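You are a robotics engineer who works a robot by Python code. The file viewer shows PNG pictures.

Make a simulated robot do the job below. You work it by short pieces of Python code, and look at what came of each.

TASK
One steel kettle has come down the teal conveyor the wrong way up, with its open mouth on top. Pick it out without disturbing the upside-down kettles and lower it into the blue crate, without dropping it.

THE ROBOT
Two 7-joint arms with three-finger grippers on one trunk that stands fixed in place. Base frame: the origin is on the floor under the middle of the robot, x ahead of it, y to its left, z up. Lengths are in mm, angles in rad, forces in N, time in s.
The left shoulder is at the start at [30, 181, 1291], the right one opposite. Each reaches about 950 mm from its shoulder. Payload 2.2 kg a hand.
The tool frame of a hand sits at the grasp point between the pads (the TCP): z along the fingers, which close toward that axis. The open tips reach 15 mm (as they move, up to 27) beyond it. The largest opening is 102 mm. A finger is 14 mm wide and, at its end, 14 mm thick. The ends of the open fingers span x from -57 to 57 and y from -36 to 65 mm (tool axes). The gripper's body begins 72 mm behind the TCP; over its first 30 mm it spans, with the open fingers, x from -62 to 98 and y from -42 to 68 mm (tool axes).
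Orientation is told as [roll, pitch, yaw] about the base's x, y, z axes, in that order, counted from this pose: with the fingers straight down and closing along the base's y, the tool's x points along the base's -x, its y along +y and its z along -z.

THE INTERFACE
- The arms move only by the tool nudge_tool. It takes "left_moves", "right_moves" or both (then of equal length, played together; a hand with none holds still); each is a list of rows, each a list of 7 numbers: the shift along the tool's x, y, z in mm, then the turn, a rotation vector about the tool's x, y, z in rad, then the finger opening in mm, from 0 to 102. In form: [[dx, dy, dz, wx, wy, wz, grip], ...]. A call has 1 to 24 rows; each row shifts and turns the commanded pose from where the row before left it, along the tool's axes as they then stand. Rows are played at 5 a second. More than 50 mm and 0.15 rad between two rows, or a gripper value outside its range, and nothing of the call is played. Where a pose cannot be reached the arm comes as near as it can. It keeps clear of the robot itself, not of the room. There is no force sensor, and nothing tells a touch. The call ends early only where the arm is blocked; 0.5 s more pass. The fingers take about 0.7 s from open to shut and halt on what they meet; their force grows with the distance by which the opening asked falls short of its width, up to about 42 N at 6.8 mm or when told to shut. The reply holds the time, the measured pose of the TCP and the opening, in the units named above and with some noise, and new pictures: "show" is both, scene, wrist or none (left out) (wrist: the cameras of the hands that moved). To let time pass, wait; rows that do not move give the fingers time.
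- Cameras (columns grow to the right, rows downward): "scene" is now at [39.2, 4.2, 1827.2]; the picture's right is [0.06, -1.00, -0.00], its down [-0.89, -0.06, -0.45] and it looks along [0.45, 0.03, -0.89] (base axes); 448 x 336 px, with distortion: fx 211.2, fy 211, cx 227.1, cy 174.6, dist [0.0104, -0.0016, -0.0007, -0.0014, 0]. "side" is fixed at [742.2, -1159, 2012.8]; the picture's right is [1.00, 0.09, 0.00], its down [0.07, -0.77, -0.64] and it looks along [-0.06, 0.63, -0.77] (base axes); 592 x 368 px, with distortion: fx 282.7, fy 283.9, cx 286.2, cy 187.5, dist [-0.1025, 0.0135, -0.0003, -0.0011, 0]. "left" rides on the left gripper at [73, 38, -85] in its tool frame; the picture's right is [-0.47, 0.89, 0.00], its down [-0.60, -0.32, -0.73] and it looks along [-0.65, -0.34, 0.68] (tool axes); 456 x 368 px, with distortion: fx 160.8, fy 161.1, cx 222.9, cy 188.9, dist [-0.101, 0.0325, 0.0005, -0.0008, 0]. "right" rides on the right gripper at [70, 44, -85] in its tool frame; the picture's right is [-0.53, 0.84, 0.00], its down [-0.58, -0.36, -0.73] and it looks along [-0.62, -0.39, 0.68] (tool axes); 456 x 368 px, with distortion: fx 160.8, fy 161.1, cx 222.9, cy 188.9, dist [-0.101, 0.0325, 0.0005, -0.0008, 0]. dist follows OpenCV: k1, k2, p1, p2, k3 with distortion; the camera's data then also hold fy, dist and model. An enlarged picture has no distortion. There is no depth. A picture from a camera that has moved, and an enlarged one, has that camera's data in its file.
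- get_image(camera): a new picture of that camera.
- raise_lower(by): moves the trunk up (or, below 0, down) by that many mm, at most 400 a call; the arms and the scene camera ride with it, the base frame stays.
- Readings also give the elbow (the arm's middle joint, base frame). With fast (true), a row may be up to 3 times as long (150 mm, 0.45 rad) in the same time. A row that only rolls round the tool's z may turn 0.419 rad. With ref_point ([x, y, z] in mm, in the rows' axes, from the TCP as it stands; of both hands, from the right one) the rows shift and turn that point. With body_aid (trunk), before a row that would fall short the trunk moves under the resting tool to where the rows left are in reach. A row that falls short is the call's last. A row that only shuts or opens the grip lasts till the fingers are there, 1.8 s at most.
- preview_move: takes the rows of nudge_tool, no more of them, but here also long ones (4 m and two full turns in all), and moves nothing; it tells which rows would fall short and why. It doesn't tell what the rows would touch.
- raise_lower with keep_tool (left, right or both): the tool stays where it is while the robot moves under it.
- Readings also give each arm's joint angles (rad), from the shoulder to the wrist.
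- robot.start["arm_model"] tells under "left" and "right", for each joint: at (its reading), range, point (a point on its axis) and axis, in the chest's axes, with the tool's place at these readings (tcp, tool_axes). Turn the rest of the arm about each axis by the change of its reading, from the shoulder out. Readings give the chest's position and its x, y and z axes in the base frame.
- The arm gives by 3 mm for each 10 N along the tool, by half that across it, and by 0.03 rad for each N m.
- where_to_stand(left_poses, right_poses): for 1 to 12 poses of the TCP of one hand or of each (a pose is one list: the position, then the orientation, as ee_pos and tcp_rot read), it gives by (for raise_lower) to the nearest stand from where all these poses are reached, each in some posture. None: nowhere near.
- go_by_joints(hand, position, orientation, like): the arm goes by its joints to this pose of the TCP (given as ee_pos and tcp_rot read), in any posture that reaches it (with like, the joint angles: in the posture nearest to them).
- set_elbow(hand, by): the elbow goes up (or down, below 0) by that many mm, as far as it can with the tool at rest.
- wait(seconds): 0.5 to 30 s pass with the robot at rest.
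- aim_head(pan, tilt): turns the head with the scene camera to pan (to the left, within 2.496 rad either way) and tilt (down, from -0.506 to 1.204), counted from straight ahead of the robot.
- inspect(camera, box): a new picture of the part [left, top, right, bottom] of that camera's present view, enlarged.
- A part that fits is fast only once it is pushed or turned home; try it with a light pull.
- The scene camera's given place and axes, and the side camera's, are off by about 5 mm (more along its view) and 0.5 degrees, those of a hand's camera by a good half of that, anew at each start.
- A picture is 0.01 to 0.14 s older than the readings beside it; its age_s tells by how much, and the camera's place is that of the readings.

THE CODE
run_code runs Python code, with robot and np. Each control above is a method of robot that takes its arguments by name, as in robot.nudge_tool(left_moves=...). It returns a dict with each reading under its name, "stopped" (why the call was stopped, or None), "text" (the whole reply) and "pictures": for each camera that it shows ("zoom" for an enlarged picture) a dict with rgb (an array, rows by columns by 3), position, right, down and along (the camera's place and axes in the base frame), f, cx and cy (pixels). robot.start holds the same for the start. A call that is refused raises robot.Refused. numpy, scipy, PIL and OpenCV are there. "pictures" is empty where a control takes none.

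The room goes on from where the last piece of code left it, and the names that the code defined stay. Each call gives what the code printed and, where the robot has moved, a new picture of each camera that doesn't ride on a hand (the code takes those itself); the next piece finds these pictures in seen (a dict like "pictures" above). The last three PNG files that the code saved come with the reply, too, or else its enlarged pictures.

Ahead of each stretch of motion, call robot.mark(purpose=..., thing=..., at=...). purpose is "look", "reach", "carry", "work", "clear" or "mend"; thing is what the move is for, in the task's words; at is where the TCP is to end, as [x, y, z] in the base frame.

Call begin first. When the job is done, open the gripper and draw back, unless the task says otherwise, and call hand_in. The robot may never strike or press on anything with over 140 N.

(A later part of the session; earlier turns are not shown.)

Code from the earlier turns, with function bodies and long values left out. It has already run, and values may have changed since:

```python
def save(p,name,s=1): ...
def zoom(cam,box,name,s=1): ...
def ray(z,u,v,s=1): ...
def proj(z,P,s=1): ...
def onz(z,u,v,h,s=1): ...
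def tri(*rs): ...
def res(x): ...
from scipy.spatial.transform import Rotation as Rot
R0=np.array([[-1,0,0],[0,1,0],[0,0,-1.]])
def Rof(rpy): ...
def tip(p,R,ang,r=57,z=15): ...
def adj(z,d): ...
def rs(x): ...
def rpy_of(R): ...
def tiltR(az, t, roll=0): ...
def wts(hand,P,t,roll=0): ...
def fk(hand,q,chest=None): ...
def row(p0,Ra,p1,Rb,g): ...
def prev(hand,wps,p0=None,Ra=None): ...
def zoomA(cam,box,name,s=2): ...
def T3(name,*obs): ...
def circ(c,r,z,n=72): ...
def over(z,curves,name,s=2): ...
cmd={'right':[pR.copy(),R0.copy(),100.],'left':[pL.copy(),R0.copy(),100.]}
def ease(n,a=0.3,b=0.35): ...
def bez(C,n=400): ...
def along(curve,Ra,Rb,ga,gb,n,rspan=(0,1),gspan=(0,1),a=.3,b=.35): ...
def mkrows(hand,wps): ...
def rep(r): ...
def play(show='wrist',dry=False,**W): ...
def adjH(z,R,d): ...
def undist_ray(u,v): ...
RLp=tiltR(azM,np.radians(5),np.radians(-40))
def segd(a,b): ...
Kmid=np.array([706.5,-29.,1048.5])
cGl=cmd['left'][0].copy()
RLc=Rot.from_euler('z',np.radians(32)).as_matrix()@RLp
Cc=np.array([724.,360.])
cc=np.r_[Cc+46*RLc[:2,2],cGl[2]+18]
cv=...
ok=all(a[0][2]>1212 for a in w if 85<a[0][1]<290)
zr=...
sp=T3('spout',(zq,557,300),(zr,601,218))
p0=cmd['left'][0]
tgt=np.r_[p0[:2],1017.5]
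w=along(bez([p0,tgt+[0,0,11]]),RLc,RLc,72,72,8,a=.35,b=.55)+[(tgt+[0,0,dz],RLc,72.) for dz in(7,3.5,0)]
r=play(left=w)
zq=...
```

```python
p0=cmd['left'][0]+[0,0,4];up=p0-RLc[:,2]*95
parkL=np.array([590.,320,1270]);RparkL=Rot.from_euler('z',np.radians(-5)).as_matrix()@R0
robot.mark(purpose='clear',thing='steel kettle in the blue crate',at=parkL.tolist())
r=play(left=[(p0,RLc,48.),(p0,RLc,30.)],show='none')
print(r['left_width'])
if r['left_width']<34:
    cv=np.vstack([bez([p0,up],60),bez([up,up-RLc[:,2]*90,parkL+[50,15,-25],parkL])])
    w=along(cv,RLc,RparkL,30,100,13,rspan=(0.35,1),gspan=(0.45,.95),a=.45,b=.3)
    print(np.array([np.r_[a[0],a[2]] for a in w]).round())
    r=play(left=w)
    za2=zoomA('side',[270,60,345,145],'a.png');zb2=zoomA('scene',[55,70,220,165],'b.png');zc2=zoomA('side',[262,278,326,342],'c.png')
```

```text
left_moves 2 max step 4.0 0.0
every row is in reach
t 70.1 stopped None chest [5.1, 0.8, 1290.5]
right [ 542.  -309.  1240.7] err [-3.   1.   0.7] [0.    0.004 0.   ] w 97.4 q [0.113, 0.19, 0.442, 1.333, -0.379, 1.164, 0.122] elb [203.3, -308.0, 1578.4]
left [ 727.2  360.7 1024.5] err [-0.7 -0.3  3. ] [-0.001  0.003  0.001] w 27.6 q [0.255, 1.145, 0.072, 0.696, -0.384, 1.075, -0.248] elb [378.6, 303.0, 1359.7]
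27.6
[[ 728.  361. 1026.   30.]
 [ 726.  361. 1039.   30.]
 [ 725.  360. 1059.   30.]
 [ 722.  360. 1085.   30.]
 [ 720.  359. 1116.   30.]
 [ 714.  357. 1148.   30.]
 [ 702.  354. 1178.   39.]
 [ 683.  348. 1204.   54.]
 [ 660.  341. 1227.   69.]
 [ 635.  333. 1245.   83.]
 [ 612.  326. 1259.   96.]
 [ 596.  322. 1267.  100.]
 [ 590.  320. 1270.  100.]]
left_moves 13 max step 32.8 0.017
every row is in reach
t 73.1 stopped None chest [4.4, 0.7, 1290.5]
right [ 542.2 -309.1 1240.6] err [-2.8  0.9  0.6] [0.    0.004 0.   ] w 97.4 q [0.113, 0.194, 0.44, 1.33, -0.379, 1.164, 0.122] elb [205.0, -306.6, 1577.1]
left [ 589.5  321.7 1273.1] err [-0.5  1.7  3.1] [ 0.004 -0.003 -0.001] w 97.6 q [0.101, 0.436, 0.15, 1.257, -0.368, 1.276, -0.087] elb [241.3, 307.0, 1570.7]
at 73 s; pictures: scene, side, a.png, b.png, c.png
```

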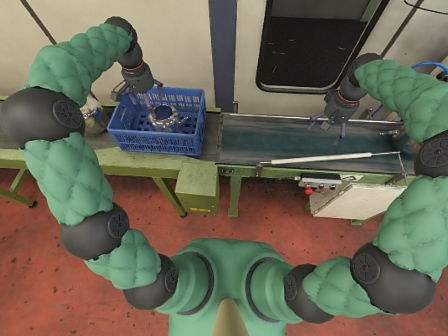

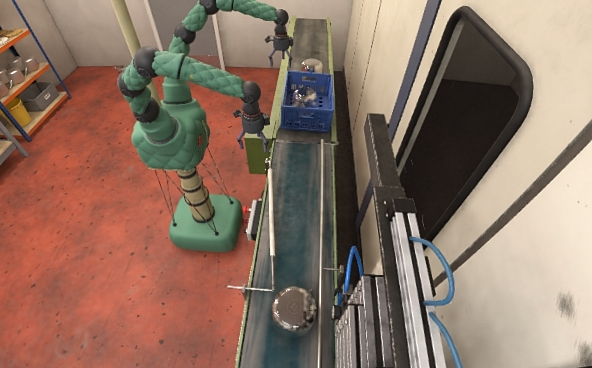

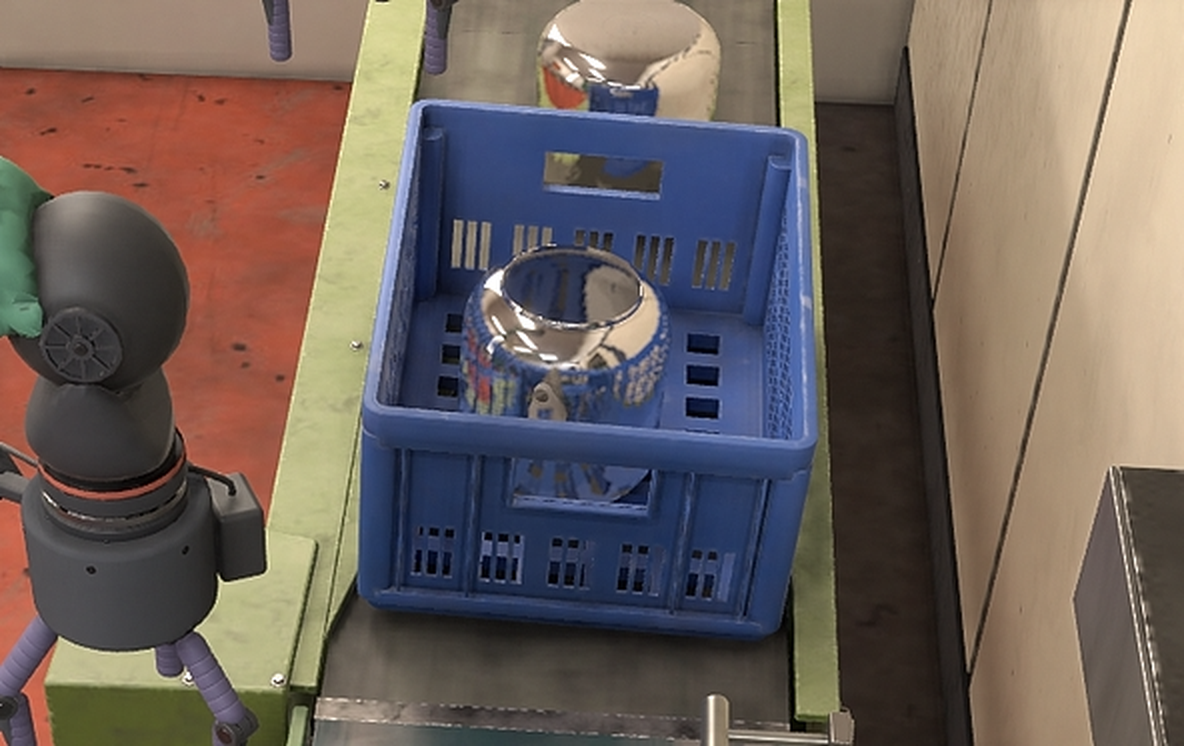

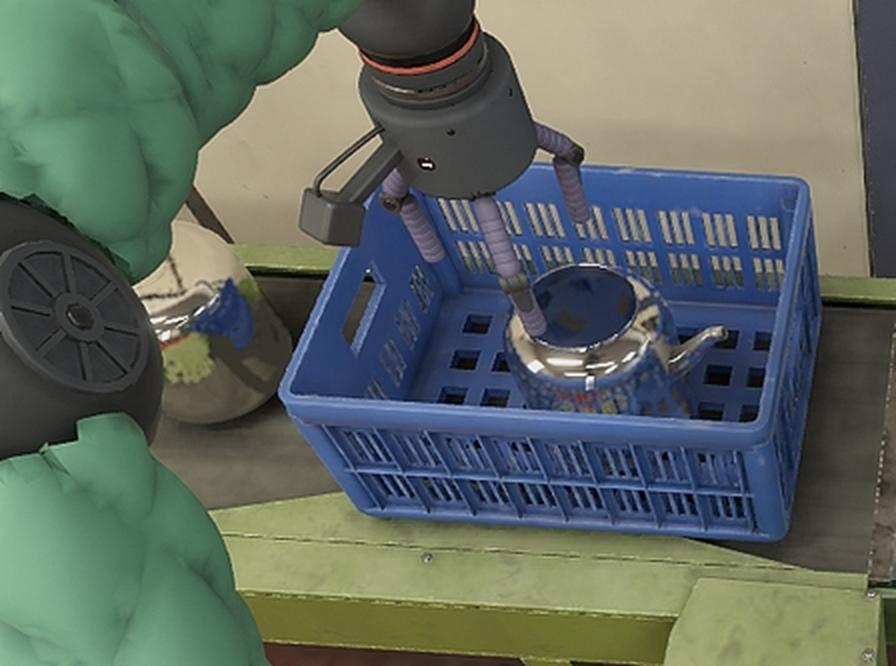

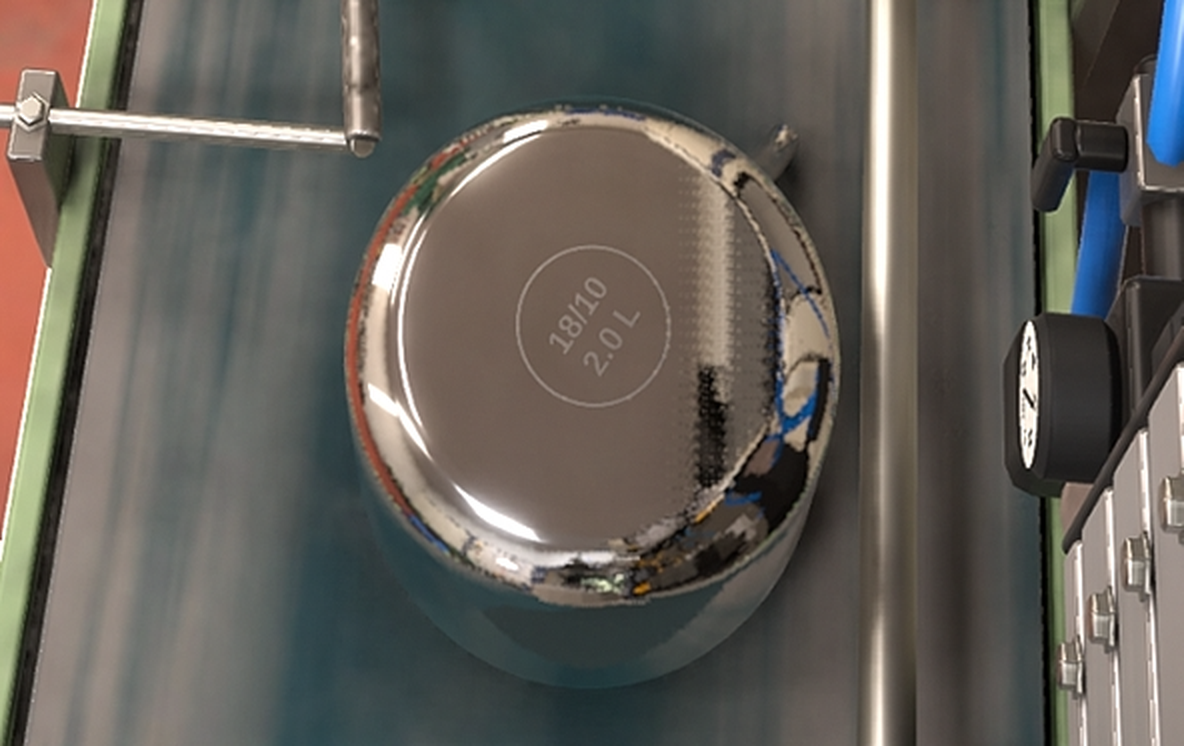

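Request:
hand_in()

```text
Handed in.
```

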